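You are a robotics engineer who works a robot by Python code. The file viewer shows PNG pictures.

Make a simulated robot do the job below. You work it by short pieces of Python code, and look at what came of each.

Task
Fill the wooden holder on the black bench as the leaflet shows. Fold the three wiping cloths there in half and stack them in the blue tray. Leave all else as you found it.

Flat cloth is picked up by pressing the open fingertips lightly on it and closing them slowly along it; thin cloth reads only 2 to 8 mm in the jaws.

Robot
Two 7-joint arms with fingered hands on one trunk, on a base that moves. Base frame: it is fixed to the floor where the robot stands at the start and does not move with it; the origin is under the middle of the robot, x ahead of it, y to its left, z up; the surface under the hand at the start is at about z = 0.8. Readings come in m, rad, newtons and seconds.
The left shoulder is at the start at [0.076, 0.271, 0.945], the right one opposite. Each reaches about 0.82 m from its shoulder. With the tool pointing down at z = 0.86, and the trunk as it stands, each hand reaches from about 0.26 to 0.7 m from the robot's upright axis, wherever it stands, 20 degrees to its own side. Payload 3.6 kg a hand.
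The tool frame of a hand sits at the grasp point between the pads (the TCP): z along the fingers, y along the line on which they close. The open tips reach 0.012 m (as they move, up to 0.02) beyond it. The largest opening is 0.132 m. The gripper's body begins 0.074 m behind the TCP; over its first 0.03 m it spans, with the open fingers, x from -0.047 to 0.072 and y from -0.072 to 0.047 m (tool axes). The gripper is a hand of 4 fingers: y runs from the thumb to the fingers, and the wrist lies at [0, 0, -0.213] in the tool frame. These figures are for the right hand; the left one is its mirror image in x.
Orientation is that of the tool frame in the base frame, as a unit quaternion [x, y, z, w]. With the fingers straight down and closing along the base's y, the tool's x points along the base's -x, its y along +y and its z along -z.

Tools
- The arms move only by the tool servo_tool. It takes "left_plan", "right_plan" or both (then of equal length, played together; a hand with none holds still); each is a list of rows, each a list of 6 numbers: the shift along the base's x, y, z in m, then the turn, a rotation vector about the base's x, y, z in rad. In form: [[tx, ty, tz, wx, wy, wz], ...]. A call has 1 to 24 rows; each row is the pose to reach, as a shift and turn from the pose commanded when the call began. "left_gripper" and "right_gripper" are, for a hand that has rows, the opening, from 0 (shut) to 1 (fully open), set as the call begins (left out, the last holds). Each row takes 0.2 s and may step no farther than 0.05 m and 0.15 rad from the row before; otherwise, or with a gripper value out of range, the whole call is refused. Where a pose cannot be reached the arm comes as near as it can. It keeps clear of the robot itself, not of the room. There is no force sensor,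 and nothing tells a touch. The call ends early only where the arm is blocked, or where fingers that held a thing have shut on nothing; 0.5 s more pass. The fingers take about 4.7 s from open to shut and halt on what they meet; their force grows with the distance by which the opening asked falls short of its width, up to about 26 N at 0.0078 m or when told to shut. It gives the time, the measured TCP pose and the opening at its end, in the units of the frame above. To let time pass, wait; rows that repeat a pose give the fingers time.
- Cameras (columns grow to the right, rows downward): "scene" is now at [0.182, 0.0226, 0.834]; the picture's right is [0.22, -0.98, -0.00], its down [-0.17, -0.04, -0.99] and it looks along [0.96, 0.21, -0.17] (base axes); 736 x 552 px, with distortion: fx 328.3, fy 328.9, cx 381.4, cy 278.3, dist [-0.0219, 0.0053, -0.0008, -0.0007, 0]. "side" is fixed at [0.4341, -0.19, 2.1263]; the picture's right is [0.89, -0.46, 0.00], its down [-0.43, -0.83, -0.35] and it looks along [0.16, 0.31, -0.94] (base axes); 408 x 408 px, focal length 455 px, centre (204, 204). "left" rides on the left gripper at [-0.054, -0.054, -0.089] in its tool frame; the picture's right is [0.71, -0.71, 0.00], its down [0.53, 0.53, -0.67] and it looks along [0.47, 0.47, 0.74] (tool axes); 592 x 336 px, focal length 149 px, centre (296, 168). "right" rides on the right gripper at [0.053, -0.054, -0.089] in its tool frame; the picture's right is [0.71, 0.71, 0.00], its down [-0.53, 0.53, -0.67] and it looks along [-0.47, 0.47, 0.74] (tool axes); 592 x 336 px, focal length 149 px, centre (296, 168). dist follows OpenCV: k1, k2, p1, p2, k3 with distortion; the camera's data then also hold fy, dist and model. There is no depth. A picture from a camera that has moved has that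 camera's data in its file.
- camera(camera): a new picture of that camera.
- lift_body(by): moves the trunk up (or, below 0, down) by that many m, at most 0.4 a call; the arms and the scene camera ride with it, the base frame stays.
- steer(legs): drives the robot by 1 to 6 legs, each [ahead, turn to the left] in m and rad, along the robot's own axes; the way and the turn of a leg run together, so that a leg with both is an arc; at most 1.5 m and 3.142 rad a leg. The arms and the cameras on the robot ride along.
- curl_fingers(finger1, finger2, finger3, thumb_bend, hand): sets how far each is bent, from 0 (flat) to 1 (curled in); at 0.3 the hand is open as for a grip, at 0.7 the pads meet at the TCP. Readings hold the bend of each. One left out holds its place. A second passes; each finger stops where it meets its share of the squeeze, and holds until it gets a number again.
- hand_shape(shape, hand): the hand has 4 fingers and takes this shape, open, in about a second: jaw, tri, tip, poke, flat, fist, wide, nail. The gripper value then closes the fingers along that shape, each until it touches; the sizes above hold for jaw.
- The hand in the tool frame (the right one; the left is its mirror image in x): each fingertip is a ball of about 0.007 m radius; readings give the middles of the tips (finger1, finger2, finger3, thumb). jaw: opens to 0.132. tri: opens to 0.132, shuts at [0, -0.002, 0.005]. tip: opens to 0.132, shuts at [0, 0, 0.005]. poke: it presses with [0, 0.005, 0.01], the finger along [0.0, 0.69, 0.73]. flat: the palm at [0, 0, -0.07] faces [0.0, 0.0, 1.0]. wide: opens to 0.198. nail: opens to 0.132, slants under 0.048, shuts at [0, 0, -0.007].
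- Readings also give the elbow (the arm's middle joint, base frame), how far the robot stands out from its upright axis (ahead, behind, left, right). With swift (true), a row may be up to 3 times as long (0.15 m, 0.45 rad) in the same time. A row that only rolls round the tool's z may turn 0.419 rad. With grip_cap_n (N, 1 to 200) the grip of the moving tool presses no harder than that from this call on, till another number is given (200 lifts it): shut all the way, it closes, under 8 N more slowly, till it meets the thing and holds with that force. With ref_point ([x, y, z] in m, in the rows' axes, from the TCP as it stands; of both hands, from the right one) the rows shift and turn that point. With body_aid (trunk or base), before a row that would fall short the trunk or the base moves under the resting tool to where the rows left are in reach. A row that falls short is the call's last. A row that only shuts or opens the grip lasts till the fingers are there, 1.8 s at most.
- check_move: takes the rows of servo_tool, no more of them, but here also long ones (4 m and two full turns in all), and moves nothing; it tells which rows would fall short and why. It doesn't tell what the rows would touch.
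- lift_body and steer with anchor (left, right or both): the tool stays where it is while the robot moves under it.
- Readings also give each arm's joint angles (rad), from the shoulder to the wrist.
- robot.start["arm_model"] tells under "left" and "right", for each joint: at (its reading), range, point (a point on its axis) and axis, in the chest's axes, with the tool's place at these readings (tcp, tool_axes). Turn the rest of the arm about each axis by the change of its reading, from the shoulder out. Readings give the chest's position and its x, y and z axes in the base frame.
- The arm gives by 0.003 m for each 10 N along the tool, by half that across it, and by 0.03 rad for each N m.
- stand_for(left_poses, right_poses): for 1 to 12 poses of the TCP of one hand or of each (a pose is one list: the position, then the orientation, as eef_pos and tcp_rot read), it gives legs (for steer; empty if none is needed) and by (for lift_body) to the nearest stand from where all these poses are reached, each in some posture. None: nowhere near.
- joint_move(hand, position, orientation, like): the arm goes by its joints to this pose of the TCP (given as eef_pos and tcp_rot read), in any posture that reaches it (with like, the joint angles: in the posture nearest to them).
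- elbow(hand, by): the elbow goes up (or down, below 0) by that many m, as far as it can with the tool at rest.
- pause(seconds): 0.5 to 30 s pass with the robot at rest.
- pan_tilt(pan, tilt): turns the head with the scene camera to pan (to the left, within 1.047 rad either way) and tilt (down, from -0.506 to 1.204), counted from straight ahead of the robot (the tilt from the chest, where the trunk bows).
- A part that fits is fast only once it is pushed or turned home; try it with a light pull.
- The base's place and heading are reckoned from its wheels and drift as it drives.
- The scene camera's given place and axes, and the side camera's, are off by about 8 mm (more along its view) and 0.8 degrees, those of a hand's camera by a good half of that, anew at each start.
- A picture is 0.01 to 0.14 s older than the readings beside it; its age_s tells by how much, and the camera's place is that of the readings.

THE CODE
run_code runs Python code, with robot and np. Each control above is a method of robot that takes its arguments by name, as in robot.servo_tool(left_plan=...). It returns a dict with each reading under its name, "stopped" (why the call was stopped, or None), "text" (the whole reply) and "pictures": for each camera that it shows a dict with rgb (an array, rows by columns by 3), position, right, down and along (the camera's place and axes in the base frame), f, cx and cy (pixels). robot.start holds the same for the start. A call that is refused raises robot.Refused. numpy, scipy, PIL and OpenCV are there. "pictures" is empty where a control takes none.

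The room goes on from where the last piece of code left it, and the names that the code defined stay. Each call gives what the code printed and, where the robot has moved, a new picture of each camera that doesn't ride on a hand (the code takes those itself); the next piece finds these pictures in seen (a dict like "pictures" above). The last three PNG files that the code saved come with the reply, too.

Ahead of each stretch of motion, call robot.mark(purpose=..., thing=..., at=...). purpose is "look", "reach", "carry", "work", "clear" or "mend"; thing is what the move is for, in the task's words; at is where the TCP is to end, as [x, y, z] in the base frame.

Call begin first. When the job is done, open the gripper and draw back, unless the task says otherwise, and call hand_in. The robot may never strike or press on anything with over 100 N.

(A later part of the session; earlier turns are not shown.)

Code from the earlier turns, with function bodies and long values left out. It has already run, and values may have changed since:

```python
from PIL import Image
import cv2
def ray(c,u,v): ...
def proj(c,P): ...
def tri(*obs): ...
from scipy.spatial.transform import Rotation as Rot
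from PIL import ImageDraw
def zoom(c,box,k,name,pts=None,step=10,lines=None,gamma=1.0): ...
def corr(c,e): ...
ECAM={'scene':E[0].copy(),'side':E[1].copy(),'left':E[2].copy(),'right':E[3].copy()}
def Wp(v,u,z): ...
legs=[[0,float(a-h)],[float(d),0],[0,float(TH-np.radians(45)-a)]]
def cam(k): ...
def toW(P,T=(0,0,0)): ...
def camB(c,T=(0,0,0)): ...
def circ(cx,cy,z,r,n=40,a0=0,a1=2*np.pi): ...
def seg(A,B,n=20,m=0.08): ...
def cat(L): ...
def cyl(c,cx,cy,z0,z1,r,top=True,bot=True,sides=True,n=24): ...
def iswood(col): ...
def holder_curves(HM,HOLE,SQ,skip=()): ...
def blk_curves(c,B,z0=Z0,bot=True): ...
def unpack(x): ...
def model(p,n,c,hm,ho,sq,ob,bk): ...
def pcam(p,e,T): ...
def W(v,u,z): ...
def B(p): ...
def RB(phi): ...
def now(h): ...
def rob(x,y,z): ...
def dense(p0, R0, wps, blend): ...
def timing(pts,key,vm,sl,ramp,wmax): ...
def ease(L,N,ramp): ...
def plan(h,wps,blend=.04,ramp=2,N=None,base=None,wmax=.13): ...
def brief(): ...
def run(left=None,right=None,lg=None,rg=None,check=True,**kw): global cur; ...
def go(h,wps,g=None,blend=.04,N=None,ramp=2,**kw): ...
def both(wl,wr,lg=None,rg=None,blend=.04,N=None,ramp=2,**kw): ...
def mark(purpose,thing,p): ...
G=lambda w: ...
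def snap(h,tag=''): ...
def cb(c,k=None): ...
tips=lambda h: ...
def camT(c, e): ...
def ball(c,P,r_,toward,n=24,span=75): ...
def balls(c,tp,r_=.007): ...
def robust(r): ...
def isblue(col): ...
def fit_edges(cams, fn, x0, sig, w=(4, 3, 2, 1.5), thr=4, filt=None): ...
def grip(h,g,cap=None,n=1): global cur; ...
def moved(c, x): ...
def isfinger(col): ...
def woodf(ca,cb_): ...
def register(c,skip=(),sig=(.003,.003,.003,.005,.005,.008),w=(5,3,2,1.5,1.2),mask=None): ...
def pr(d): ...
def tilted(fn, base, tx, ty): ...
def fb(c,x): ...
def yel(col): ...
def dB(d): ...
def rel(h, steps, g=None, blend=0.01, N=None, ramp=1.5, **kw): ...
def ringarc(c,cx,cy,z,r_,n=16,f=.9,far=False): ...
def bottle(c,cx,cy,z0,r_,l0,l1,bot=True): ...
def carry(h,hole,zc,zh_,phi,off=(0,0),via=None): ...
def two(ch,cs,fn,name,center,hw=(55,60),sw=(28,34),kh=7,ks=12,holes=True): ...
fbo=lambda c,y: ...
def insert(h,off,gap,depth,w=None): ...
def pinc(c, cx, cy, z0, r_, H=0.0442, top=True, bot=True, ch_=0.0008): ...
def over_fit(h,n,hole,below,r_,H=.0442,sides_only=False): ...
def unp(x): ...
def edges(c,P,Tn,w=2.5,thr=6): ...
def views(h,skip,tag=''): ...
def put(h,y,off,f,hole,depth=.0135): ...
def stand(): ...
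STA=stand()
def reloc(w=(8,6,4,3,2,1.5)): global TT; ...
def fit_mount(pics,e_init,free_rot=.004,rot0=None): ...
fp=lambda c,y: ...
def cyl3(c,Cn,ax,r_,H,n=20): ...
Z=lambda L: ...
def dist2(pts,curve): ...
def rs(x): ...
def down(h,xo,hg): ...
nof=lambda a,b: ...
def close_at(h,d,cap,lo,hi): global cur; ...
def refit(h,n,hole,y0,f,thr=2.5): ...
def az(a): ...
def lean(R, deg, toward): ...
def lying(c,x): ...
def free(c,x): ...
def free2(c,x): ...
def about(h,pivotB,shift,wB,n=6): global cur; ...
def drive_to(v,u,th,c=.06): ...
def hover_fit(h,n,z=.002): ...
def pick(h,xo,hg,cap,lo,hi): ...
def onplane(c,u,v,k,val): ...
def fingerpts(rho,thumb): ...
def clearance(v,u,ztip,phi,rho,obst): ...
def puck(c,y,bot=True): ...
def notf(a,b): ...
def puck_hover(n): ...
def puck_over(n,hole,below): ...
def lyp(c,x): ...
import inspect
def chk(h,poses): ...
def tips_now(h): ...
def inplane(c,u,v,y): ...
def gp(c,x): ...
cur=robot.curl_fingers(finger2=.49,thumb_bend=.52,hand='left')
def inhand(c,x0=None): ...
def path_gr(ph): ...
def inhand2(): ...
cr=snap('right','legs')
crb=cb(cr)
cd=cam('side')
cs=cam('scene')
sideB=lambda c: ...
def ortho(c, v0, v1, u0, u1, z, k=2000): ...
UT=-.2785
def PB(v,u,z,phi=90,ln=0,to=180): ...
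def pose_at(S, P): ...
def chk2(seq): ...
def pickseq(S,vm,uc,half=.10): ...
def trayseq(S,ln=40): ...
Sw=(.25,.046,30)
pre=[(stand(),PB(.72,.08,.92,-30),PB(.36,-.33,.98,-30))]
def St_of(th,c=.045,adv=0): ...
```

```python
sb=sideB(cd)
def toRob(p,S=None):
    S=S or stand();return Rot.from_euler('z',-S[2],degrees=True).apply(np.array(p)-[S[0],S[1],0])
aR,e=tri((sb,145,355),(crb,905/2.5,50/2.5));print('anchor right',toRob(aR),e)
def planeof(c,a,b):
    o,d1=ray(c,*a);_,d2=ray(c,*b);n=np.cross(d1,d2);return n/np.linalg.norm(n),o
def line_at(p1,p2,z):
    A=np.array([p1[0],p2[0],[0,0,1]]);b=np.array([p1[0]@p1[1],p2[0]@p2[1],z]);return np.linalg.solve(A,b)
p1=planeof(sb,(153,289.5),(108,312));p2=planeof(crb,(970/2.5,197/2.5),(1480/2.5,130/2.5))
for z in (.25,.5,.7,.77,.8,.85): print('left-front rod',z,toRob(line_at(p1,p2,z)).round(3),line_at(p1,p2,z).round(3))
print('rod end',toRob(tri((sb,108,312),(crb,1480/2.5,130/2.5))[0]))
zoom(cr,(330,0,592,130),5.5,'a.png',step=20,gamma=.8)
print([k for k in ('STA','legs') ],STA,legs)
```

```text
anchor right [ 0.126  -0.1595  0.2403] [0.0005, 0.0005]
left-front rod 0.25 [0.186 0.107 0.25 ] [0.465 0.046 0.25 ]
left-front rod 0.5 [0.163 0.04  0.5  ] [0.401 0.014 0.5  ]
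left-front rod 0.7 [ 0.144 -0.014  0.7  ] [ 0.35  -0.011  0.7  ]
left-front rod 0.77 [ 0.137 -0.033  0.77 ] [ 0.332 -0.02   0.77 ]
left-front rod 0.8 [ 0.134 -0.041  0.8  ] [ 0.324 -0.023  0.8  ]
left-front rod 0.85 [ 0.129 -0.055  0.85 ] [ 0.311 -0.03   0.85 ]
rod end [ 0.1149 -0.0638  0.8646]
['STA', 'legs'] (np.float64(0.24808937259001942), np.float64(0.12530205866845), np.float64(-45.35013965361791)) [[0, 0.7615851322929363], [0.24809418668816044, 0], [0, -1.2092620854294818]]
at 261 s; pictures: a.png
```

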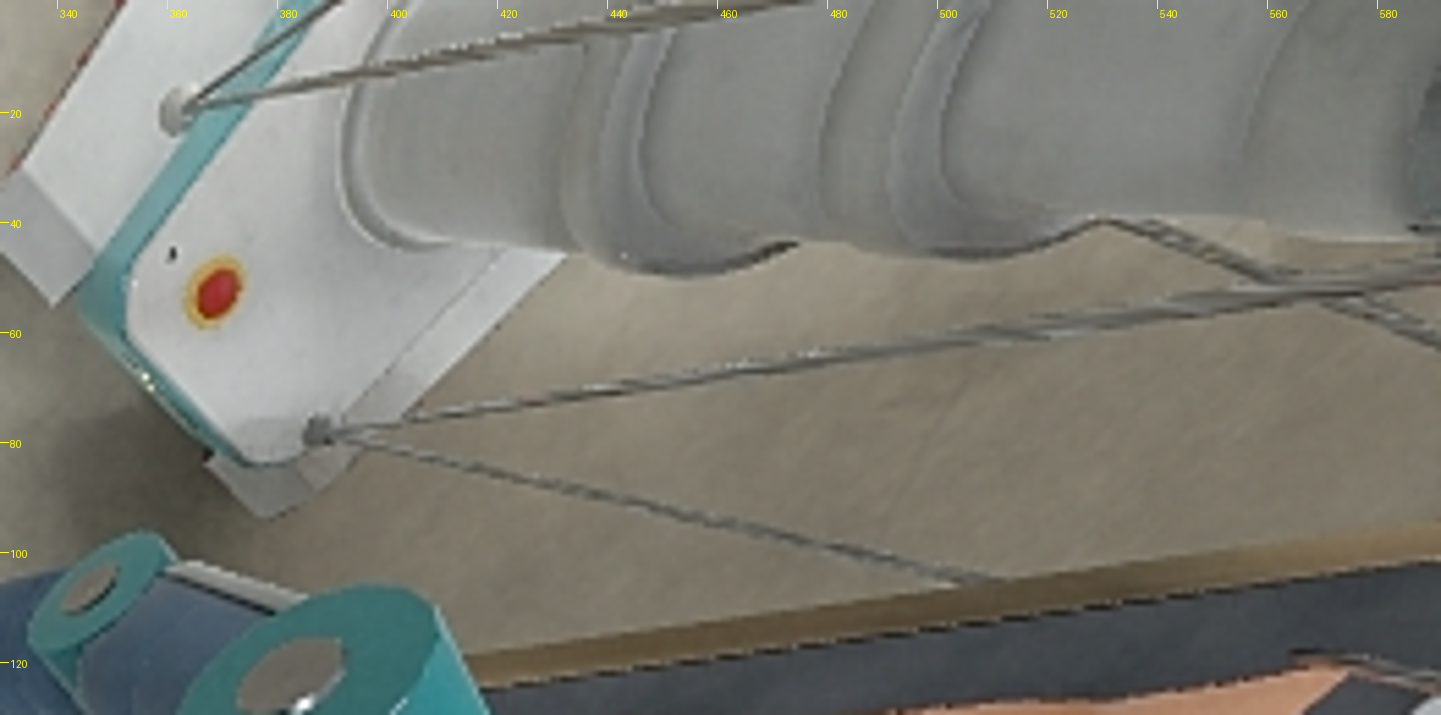

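```python
short=lambda t:'ok' if t.startswith('every') else t[:5]+t[t.index('row'):][:75]
base=pre+pickseq(Sw,.563,.314)[2:]
for St in ((.24,0,-12),(.24,0,-17),(.24,-.03,-8),(.24,-.03,-14),(.22,-.03,-12),(.24,.03,-17),(.22,0,-15),(.24,-.06,-5),(.24,-.06,-10),(.26,0,-12)):
    o_=pickseq(St,.565,.02)[:2]+[(St,PB(.565,.12,.88),PB(.565,-.08,.88)),(St,PB(.62,.10,.95),PB(.62,-.10,.95))]
    print(St,'T',short(chk2(base+trayseq(St))),'| G',short(chk2(base+pickseq(St,.565,-.276))),'| O',short(chk2(base+[o_[3],*o_])))
```

```text
(0.24, 0, -12) T ok | G ok | O ok
(0.24, 0, -17) T ok | G ok | O ok
(0.24, -0.03, -8) T ok | G ok | O ok
(0.24, -0.03, -14) T ok | G ok | O ok
(0.22, -0.03, -12) T ok | G ok | O ok
(0.24, 0.03, -17) T ok | G ok | O ok
(0.22, 0, -15) T ok | G ok | O ok
(0.24, -0.06, -5) T ok | G ok | O ok
(0.24, -0.06, -10) T ok | G ok | O ok
(0.26, 0, -12) T ok | G ok | O ok
at 261 s; pictures: scene, side
```

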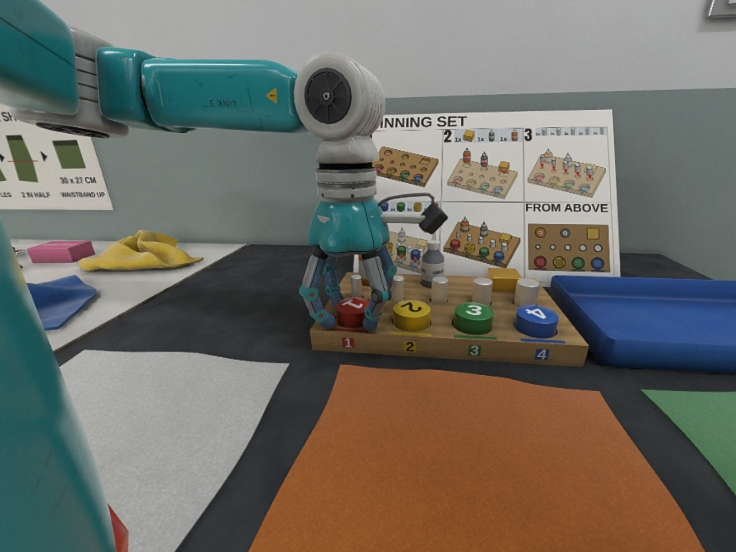

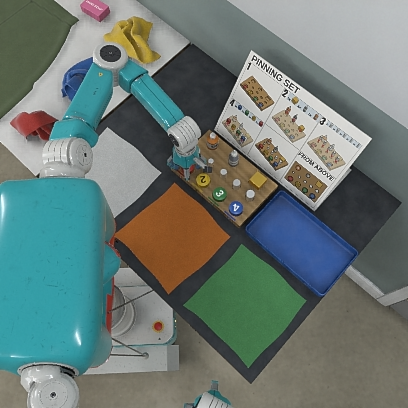

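```python
Sw=St_of(28);print(Sw)
HALF=.10
(pl,Rl),(pr,Rr)=pose_at(Sw,PB(.563,.314+HALF,.90)),pose_at(Sw,PB(.563,.314-HALF,.90))
p=B(now('left')[0])
mark('reach','white wiping cloth',W(.563,.414,.812))
wl=[(W(p[0],p[1],.885),RB(-45),.014),(W(.725,.06,.905),RB(-25),.035),(pl,Rl,.035)]
wr=[(W(.42,-.30,.97),RB(-25),.035),(pr,Rr,.035)]
both(wl,wr,blend=.025);brief()
print('elbows',B(cur['left_elbow']),B(cur['right_elbow']))
```

```text
(np.float64(0.24968266723335814), np.float64(0.047364767761456025), 28)
left vuz [ 0.7014 -0.0893  0.8992] phi 17.7 zaxis [-0.002 -0.002 -1.   ] w 0.0535 q [1.206, 0.822, -0.976, 1.838, -1.717, 1.733, 0.714]
right vuz [ 0.511  -0.1493  0.9   ] phi 17.4 zaxis [-0.002  0.    -1.   ] w 0.0602 q [1.517, 0.417, -1.26, 1.833, 1.515, -1.588, -0.949]
t 264.2 stopped None chest [0.2157, 0.1729, 1.112]
elbows [0.7871 0.1847 1.0712] [ 0.314  -0.3609  1.112 ]
at 264 s; pictures: scene, side
```

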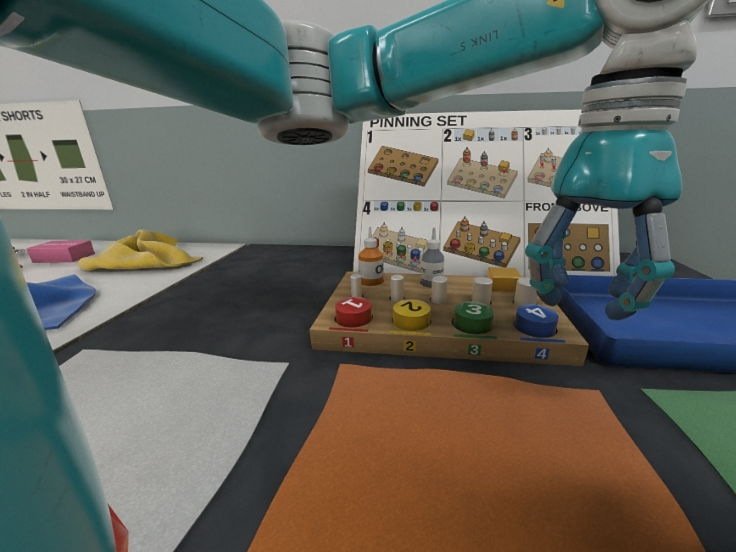

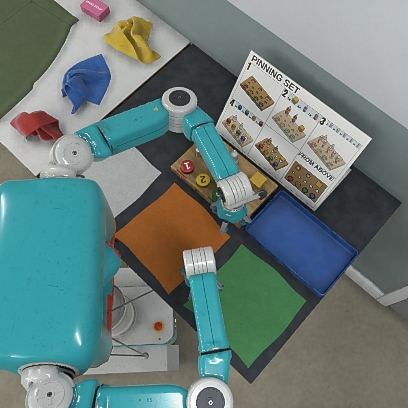

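```python
cs=cam('scene');zoom(cs,(300,225,600,375),4.5,'a.png',step=0)
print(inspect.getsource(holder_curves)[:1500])
for h in('left','right'):
    cur=robot.curl_fingers(finger1=.45,finger2=.49,finger3=1.0,thumb_bend=.50,hand=h)
cur=robot.steer(legs=[[0,float(np.radians(28-stand()[2]))]]);print(cur['stopped'],stand())
cur=robot.pan_tilt(pan=0.0,tilt=.62)
brief();print(cur['left_bend'],cur['left_fingertips'],cur['right_bend'],cur['right_fingertips'])
hl=snap('left','white ready');hr=snap('right','white ready')
Image.fromarray(np.concatenate([hl['rgb'],hr['rgb']],0)).resize((1184,1344),Image.BICUBIC).save('b.png')
```

```text
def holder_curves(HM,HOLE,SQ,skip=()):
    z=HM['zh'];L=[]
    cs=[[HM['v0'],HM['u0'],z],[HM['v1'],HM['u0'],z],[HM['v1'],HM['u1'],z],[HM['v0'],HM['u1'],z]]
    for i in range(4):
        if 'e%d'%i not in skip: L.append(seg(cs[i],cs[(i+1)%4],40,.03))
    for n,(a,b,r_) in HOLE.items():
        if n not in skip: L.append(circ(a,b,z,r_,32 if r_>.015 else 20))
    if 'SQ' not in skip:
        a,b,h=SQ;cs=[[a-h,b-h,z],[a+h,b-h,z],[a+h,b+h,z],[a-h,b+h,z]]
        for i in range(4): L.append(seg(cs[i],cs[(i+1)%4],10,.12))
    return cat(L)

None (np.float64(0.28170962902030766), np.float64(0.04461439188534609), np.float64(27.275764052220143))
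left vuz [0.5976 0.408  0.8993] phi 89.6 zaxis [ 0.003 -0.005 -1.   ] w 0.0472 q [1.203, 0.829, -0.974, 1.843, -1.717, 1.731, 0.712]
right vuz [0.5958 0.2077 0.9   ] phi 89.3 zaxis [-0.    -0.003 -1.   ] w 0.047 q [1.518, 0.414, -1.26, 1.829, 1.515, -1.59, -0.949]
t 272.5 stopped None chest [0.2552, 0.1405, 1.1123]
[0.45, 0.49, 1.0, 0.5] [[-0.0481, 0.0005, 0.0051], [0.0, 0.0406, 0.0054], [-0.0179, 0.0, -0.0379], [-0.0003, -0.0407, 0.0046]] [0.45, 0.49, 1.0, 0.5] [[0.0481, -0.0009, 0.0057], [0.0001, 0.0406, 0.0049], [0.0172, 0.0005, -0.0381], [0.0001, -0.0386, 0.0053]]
at 273 s; pictures: scene, side, a.png, b.png
```

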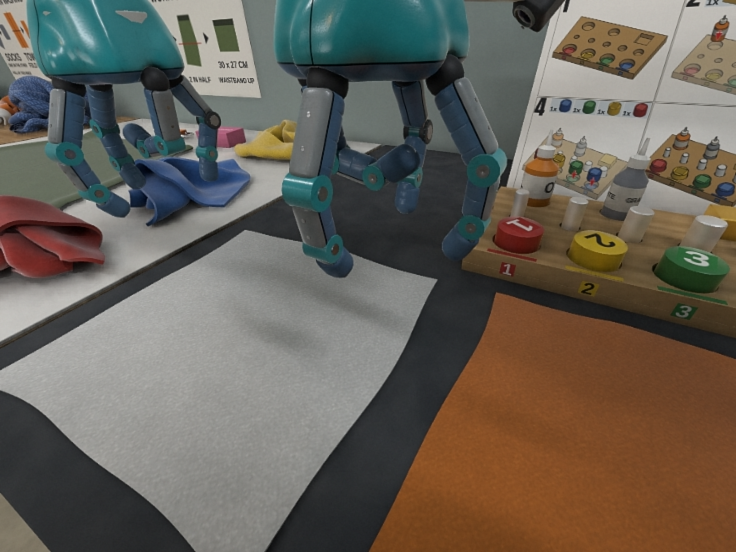

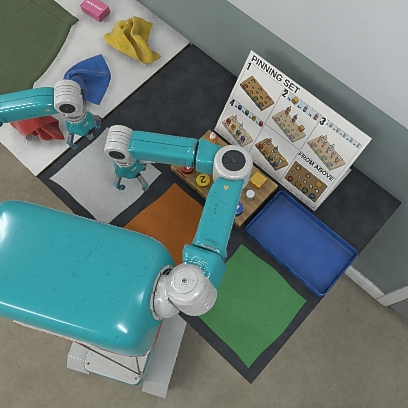

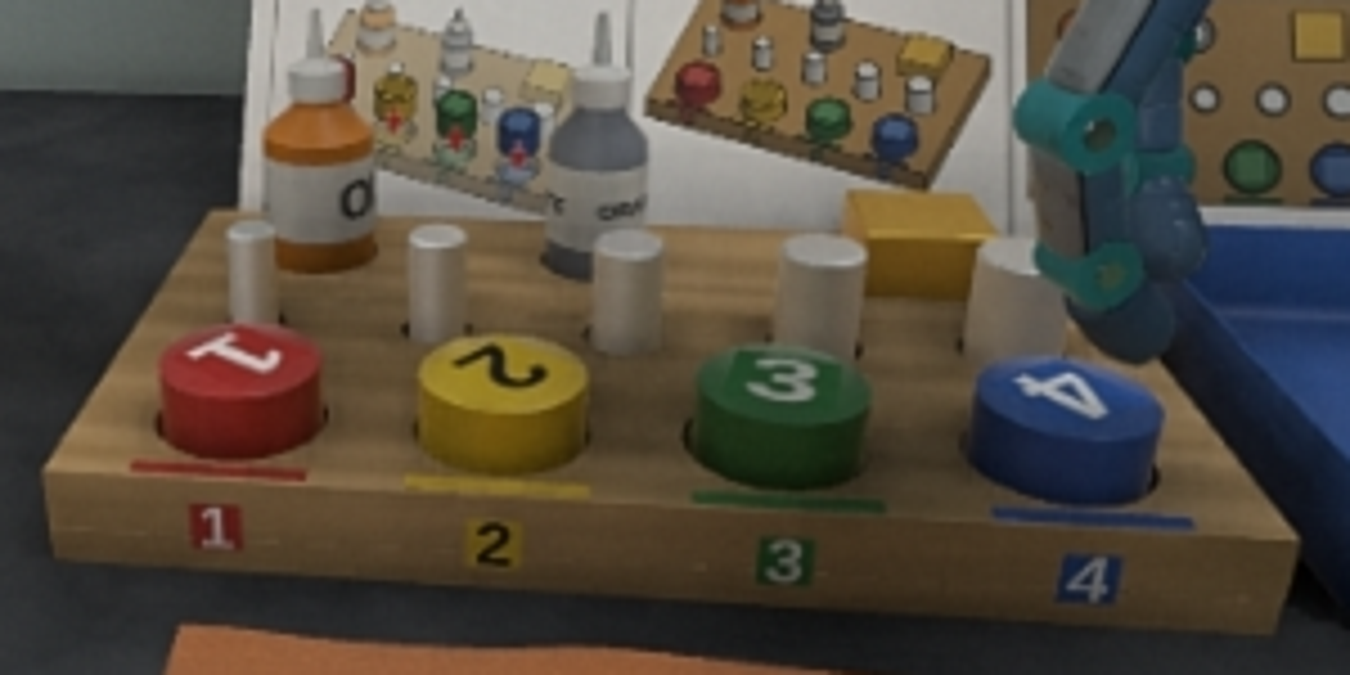

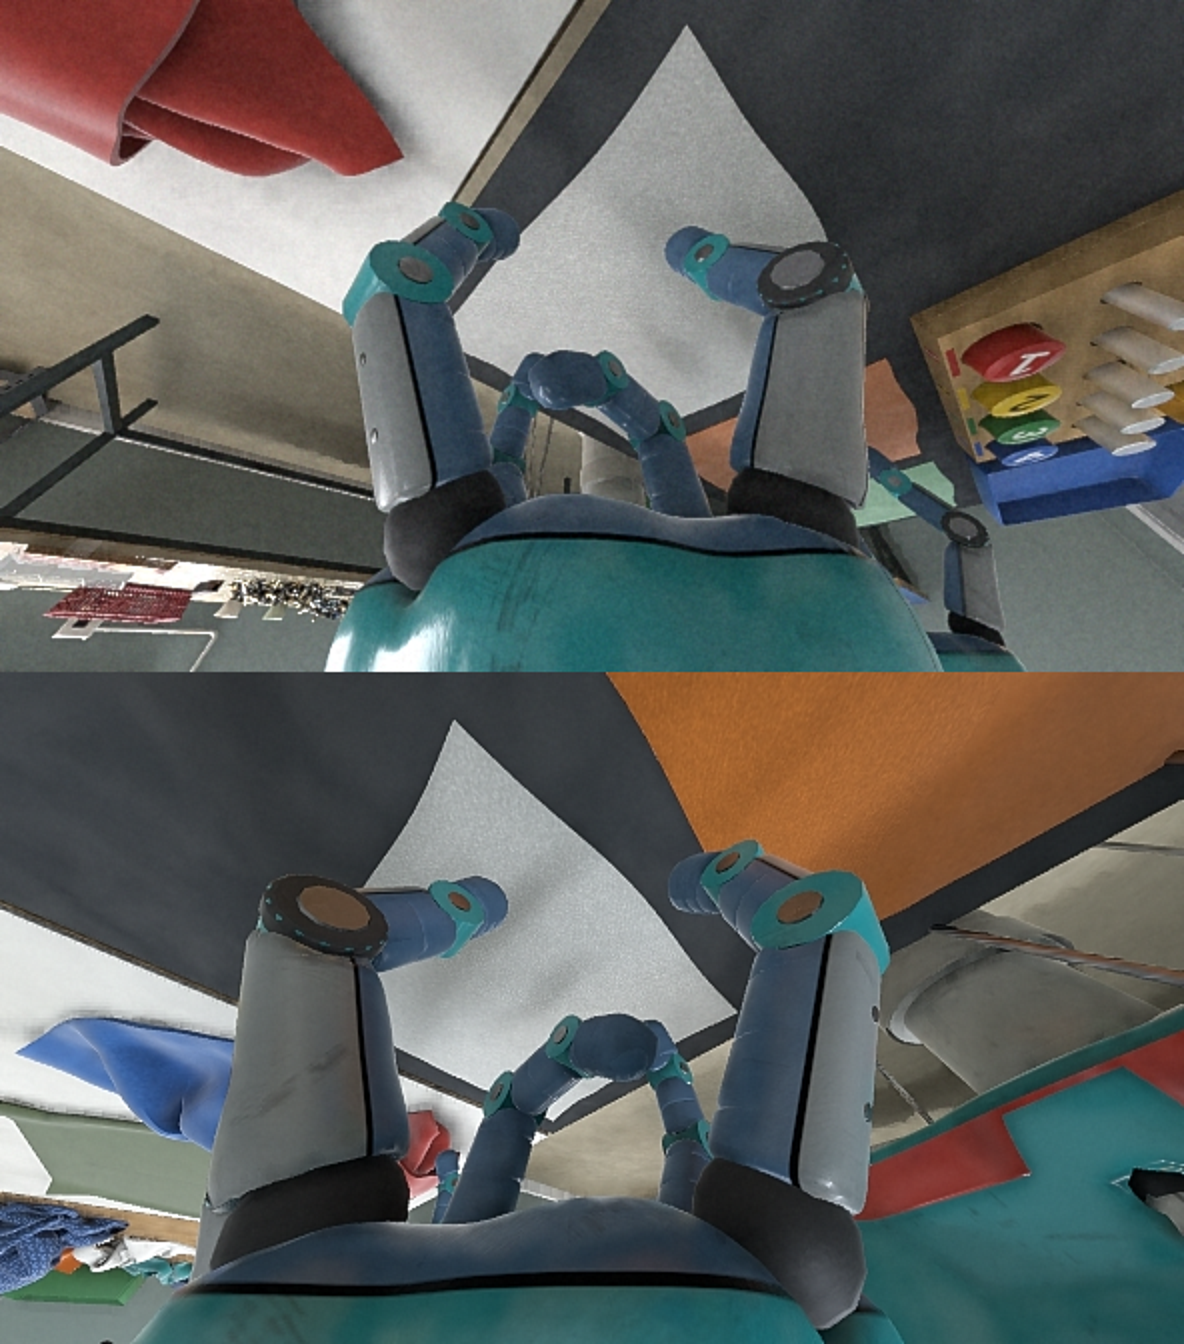

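```python
cs=cam('scene');cd=cam('side')
box=(.40,.73,.14,.48)
ims=[ortho(c,*box,.8015,2000) for c in (sideB(cd),cb(cs,'scene'),cb(hl),cb(hr))]
def grid4(ims,name):
    w,h=ims[0].size;n=len(ims);M=Image.new('RGB',(w*2,h*((n+1)//2)))
    for i,im in enumerate(ims): M.paste(im,((i%2)*w,(i//2)*h))
    M.save(name)
grid4(ims,'a.png')
```

```text
at 273 s; pictures: a.png
```

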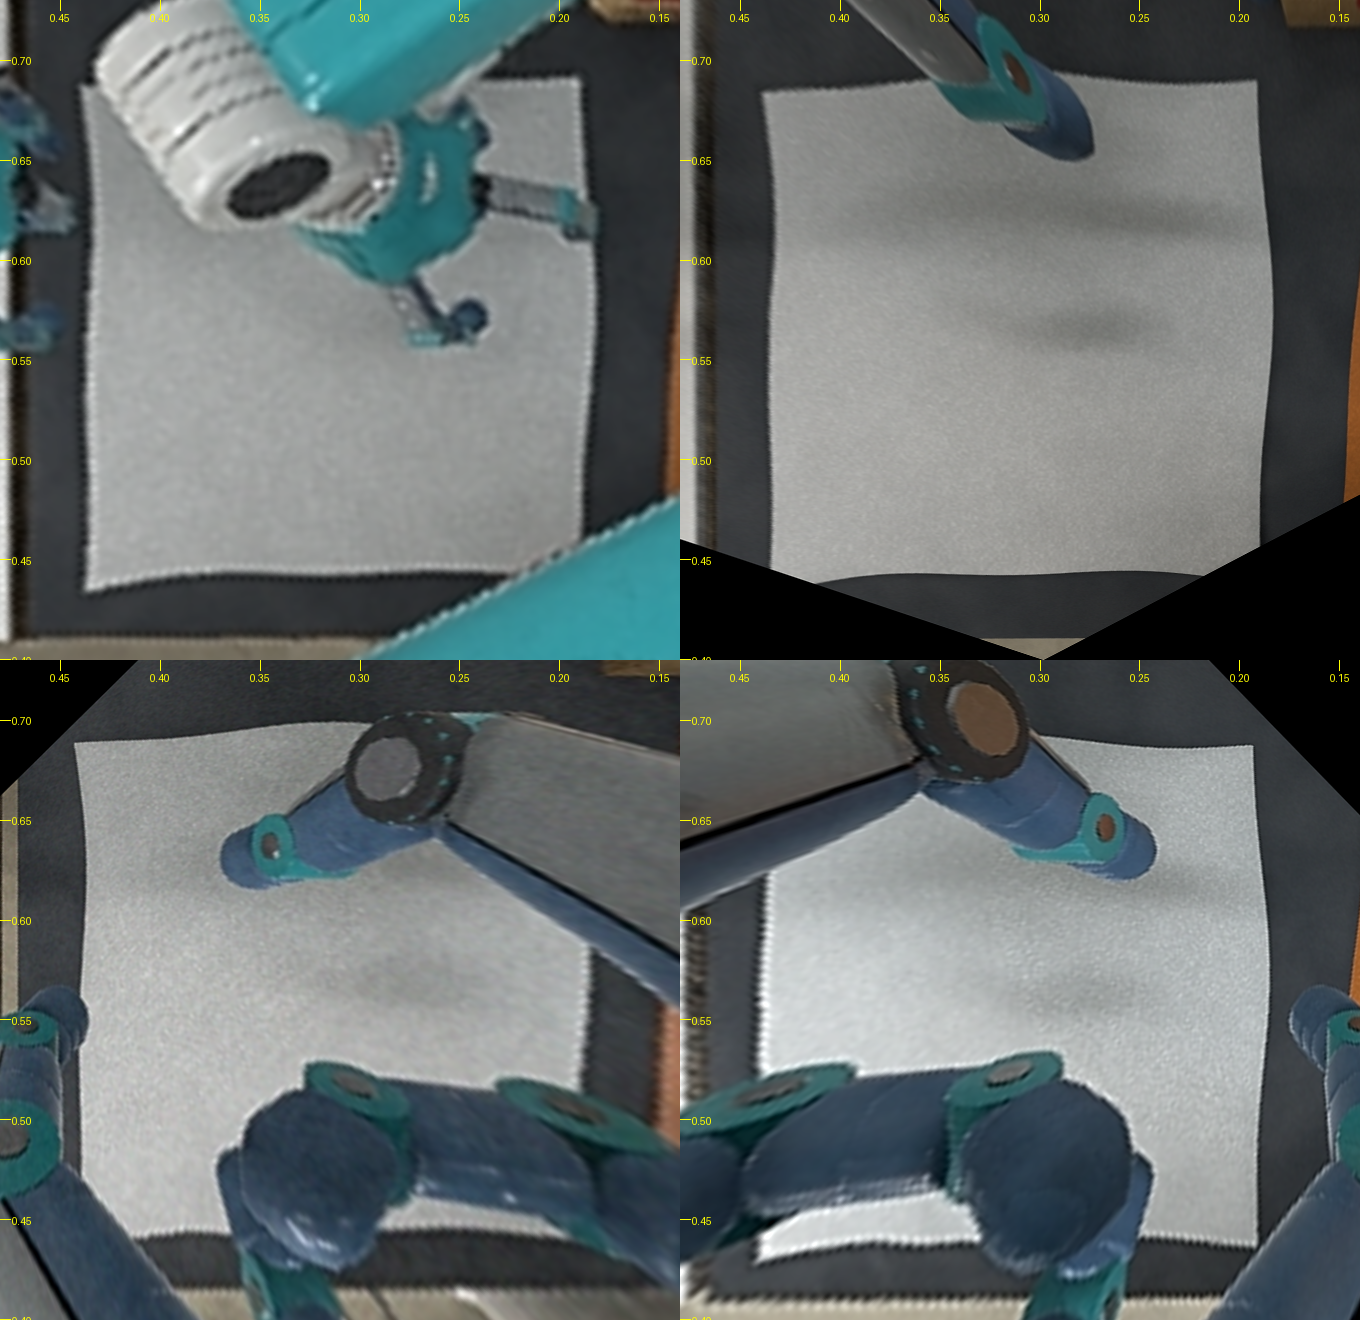

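```python
PL=np.array([.5645,.414,.8125]);PR=np.array([.563,.211,.8095])
mark('reach','white wiping cloth',W(*PL))
def dn(P,phi=90): return [(W(P[0],P[1],P[2]+.03),RB(phi),.025),(W(*P),RB(phi),.006)]
both(dn(PL),dn(PR),blend=.015,grip_cap_n=25)
def st():
    for h in('left','right'): print(h,B(now(h)[0]),cur[h+'_bend'],cur[h+'_fingertips'])
    print('t',cur['time_s'],cur['stopped'])
st()
def look3(name='a.png',box=None,tag=''):
    global cs,hl,hr
    cs=cam('scene');hl=snap('left',tag);hr=snap('right',tag)
    a=zoom(hl,(176,60,416,240),3,None,step=0);b=zoom(hr,(176,60,416,240),3,None,step=0)
    Image.fromarray(np.concatenate([np.array(a),np.array(b)],1)).save('b.png')
    c2=cb(cs,'scene');q=proj(c2,np.array([B(now(h)[0]) for h in('left','right')]))
    box=box or (max(0,q[:,0].min()-90),max(0,q[:,1].min()-70),min(736,q[:,0].max()+130),min(552,q[:,1].max()+110))
    zoom(cs,box,1400/(box[2]-box[0]),name,step=0)
look3(tag='white down')
```

```text
left [0.5647 0.4135 0.816 ] [0.45, 0.49, 1.0, 0.5] [[-0.0481, 0.0005, 0.0051], [0.0, 0.0406, 0.0054], [-0.0179, 0.0, -0.0379], [-0.0003, -0.0407, 0.0046]]
right [0.5616 0.2107 0.8119] [0.45, 0.49, 1.0, 0.5] [[0.0481, -0.0009, 0.0057], [0.0001, 0.0406, 0.0049], [0.0172, 0.0005, -0.0381], [-0.0003, -0.0401, 0.0053]]
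t 274.7 None
at 275 s; pictures: scene, side, b.png, a.png
```

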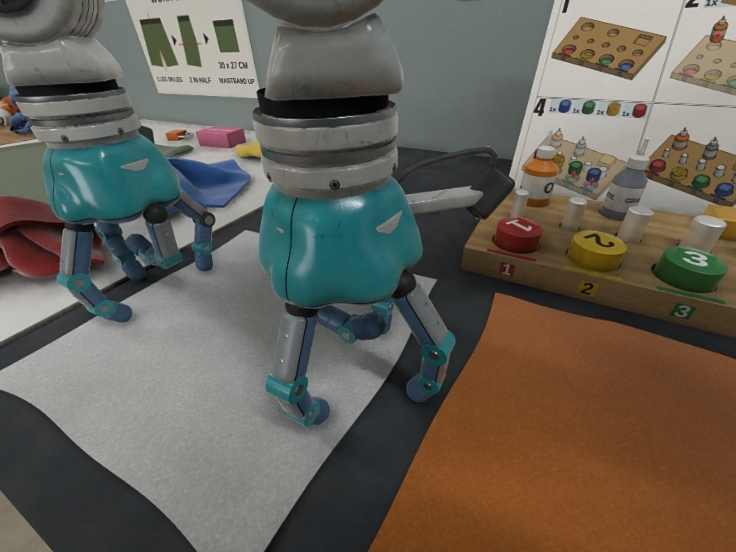

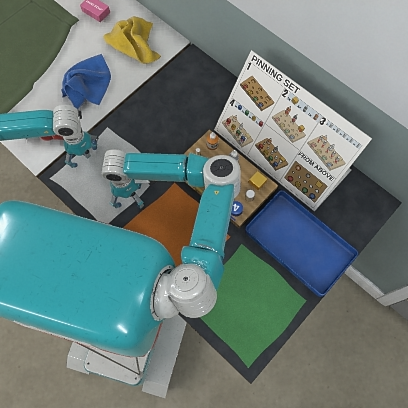

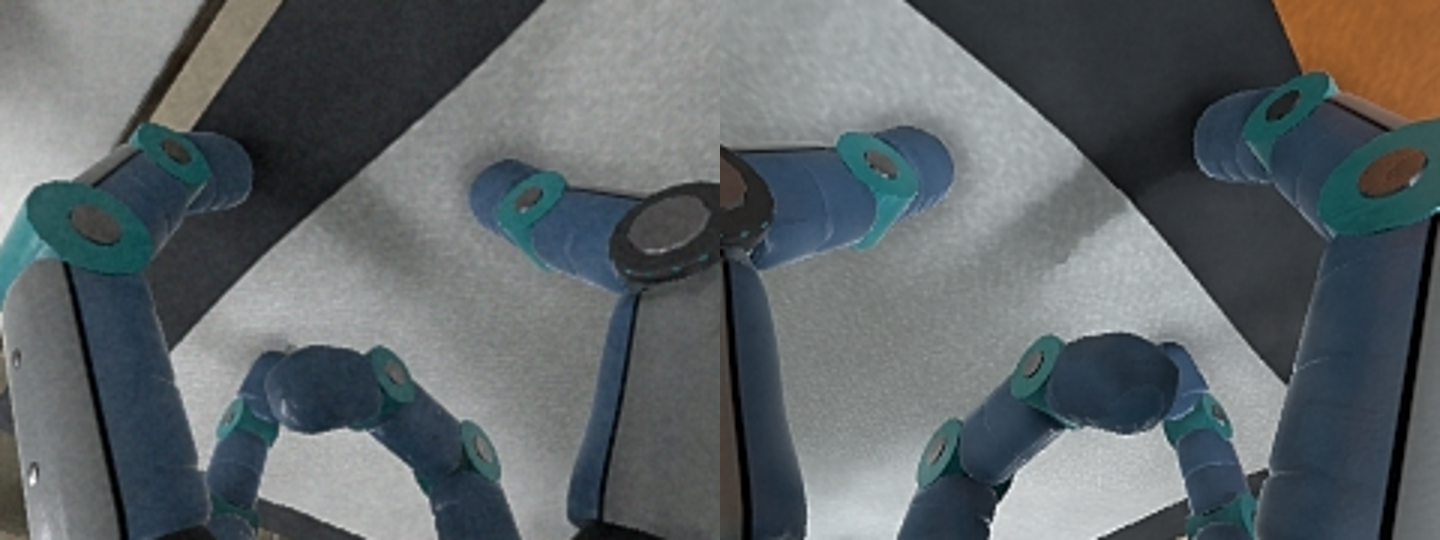

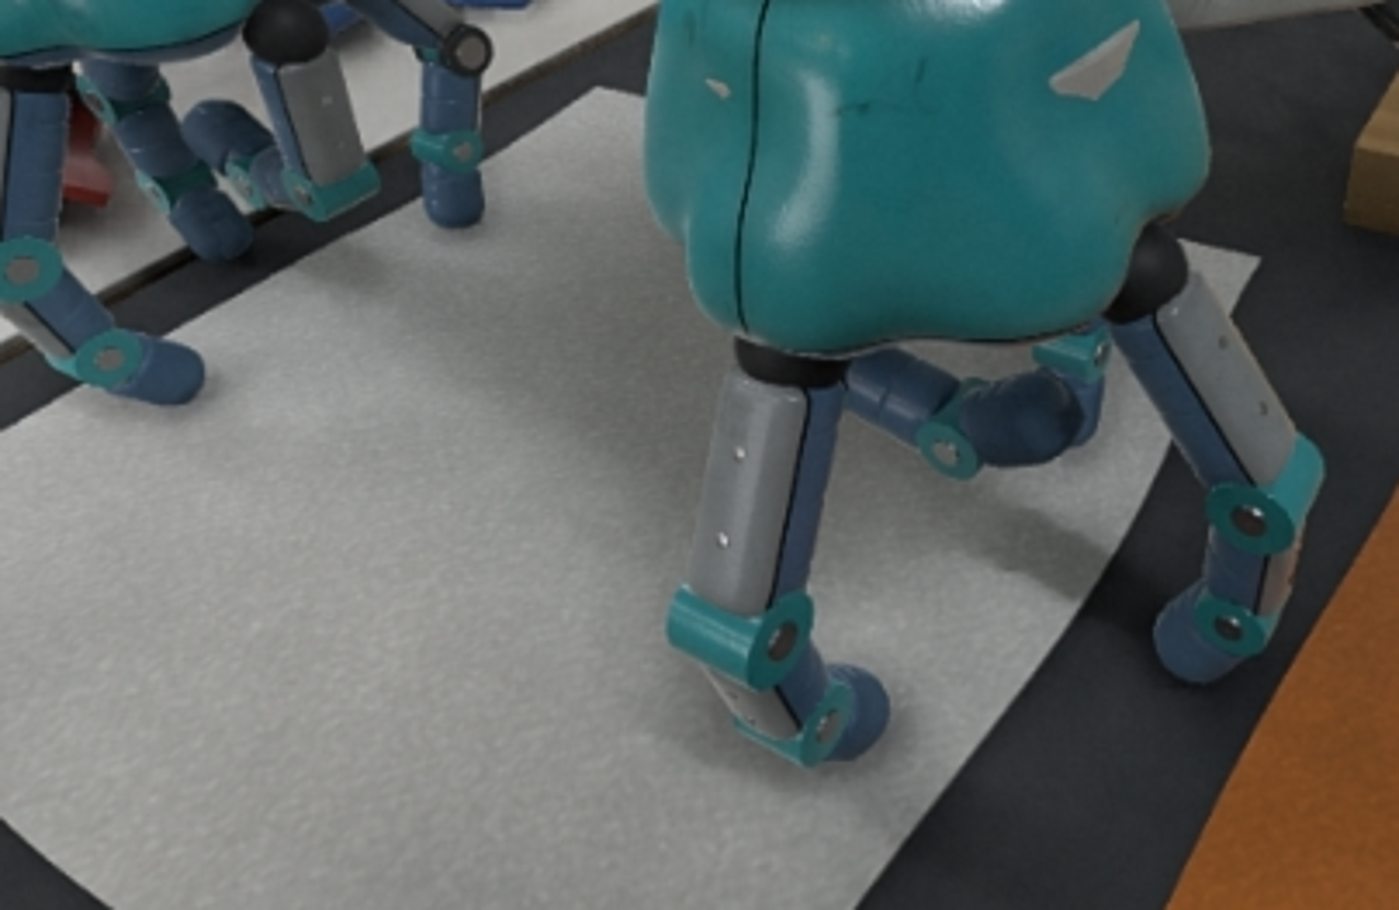

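```python
mark('work','white wiping cloth',W(*PL))
cur=robot.curl_fingers(finger2=.75,thumb_bend=.705,hand='left');st()
cur=robot.curl_fingers(finger2=.75,thumb_bend=.705,hand='right');st()
cur=robot.pause(seconds=.8);st()
look3(tag='white pinched')
```

```text
left [0.5695 0.4135 0.8194] [0.45, 0.64, 1.0, 0.68] [[-0.0481, 0.0005, 0.0051], [-0.0007, 0.0171, 0.0064], [-0.0179, 0.0, -0.0379], [0.0004, -0.0161, 0.009]]
right [0.5619 0.2107 0.8117] [0.45, 0.49, 1.0, 0.5] [[0.0481, -0.0009, 0.0057], [0.0001, 0.0406, 0.0049], [0.0172, 0.0005, -0.0381], [0.0002, -0.0395, 0.005]]
t 276.0 None
left [0.5678 0.4135 0.8185] [0.45, 0.73, 1.0, 0.69] [[-0.0481, 0.0005, 0.0051], [-0.0007, 0.0026, 0.0004], [-0.0179, 0.0, -0.0379], [0.0001, -0.0118, 0.0087]]
right [0.5586 0.2114 0.8145] [0.45, 0.54, 1.0, 0.7] [[0.0481, -0.0009, 0.0057], [-0.0001, 0.0332, 0.008], [0.0172, 0.0005, -0.0381], [0.0007, -0.0072, 0.006]]
t 277.5 None
left [0.5676 0.4135 0.8185] [0.45, 0.73, 1.0, 0.69] [[-0.0481, 0.0005, 0.0051], [-0.0007, 0.0026, 0.0004], [-0.0179, 0.0, -0.0379], [0.0001, -0.0118, 0.0087]]
right [0.5578 0.2116 0.815 ] [0.45, 0.54, 1.0, 0.7] [[0.0481, -0.0009, 0.0057], [-0.0004, 0.031, 0.0082], [0.0172, 0.0005, -0.0381], [0.0007, -0.0072, 0.006]]
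t 278.4 None
at 278 s; pictures: scene, side, b.png, a.png
```

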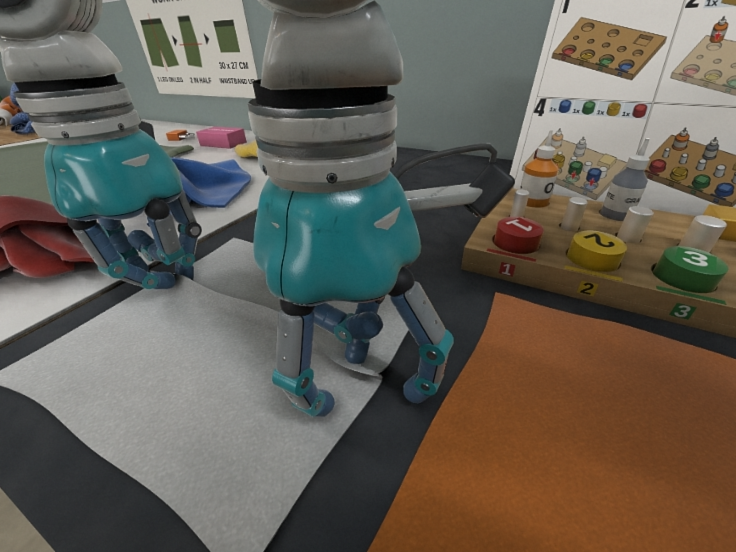

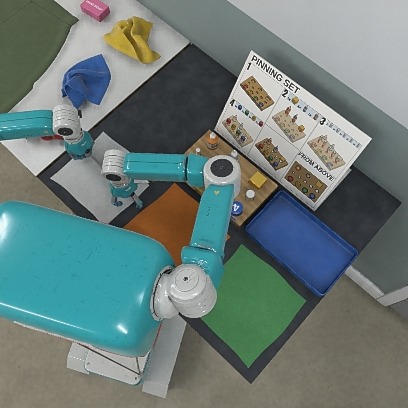

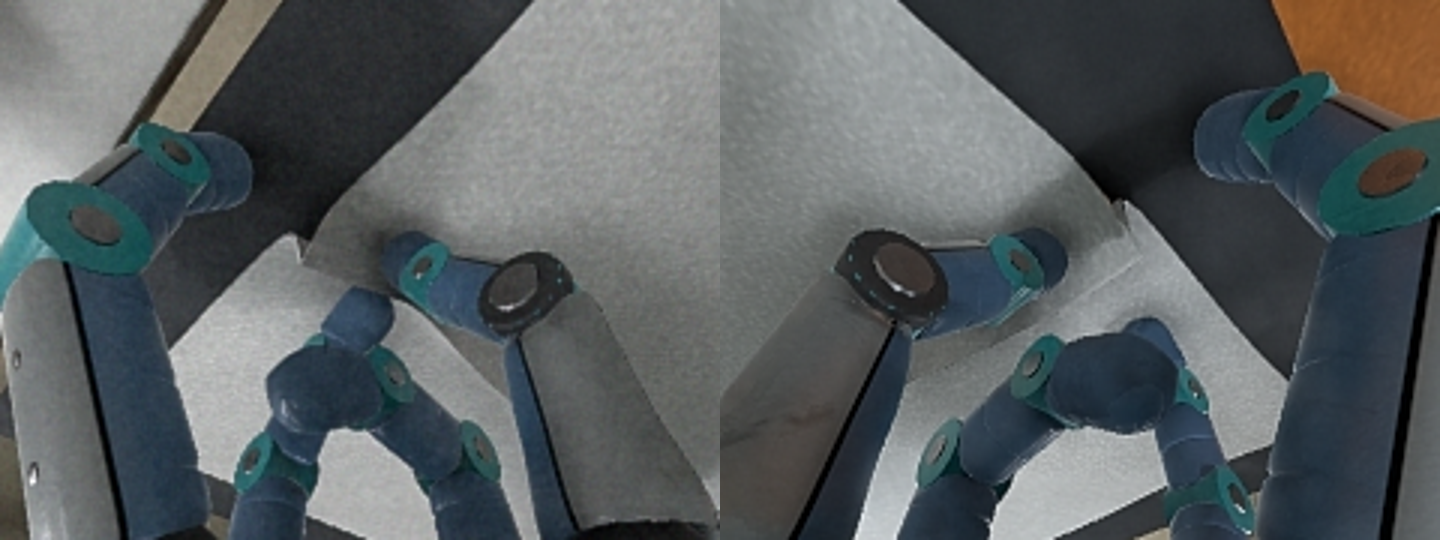

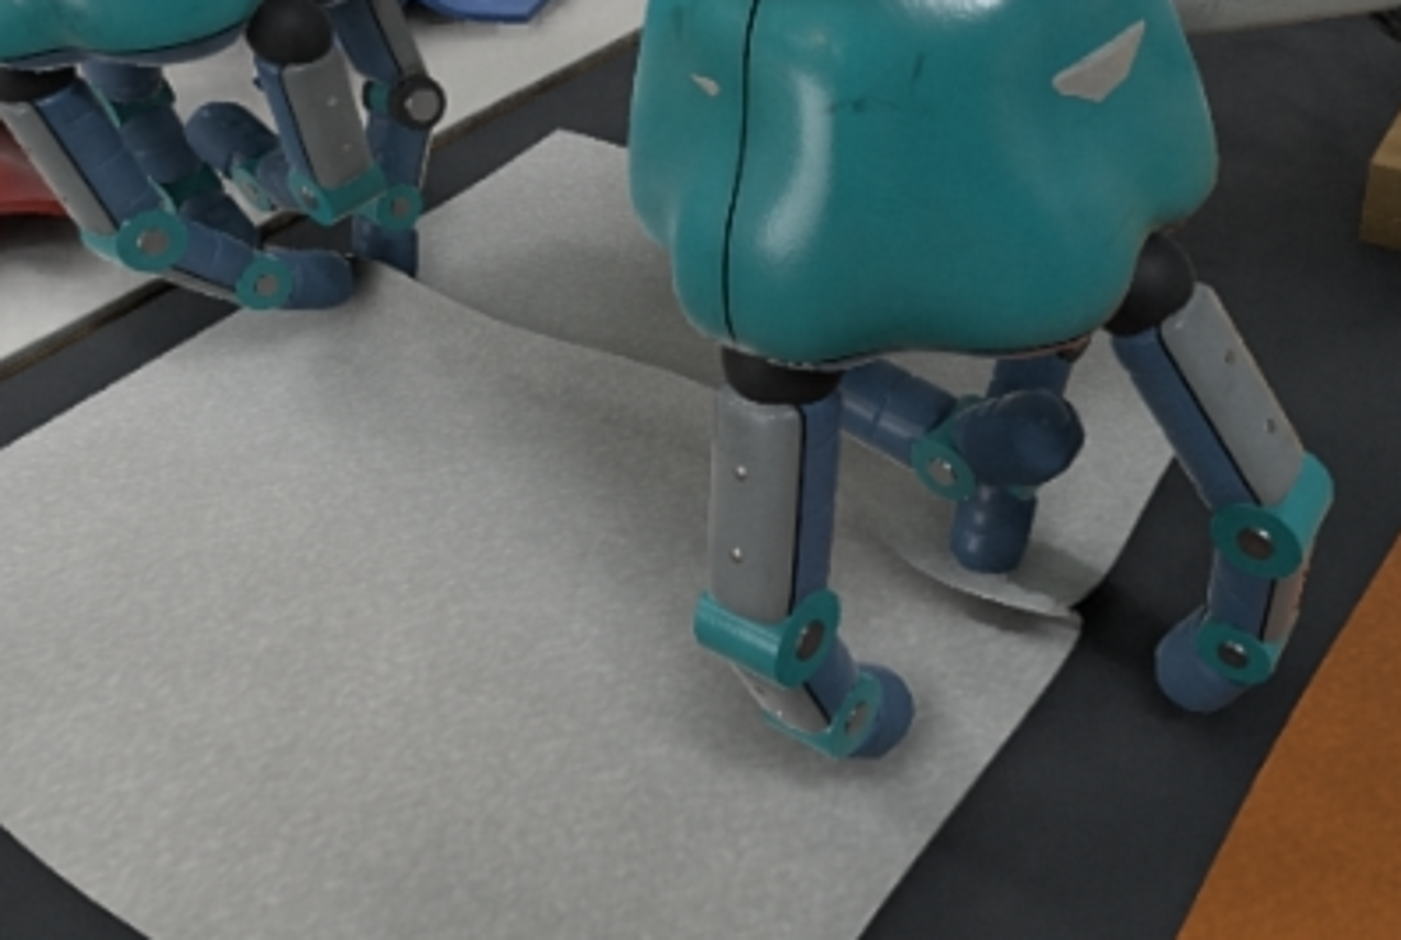

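```python
cd=cam('side')
ims=[ortho(c,*box,.8015,2000) for c in (sideB(cd),cb(cs,'scene'),cb(hl),cb(hr))]
for im in ims[1:]:
    d=ImageDraw.Draw(im)
    for h in('left','right'):
        for t in tips(h)[[1,3]]:
            X,Y=ims[0].info['f'](t[0],t[1]);d.ellipse([X-3,Y-3,X+3,Y+3],outline=(255,0,255))
grid4(ims,'a.png');print(tips('left'),tips('right'))
zoom(cs,(100,230,260,320),8,'b.png',step=20,gamma=.8);zoom(cs,(280,310,440,430),8,'c.png',step=20,gamma=.8)
```

```text
[[0.5672 0.4616 0.8134]
 [0.565  0.4142 0.8181]
 [0.5669 0.4313 0.8564]
 [0.5795 0.4134 0.81  ]] [[0.5589 0.1635 0.8091]
 [0.5267 0.2119 0.8074]
 [0.5581 0.1942 0.853 ]
 [0.5649 0.211  0.8089]]
at 278 s; pictures: a.png, b.png, c.png
```

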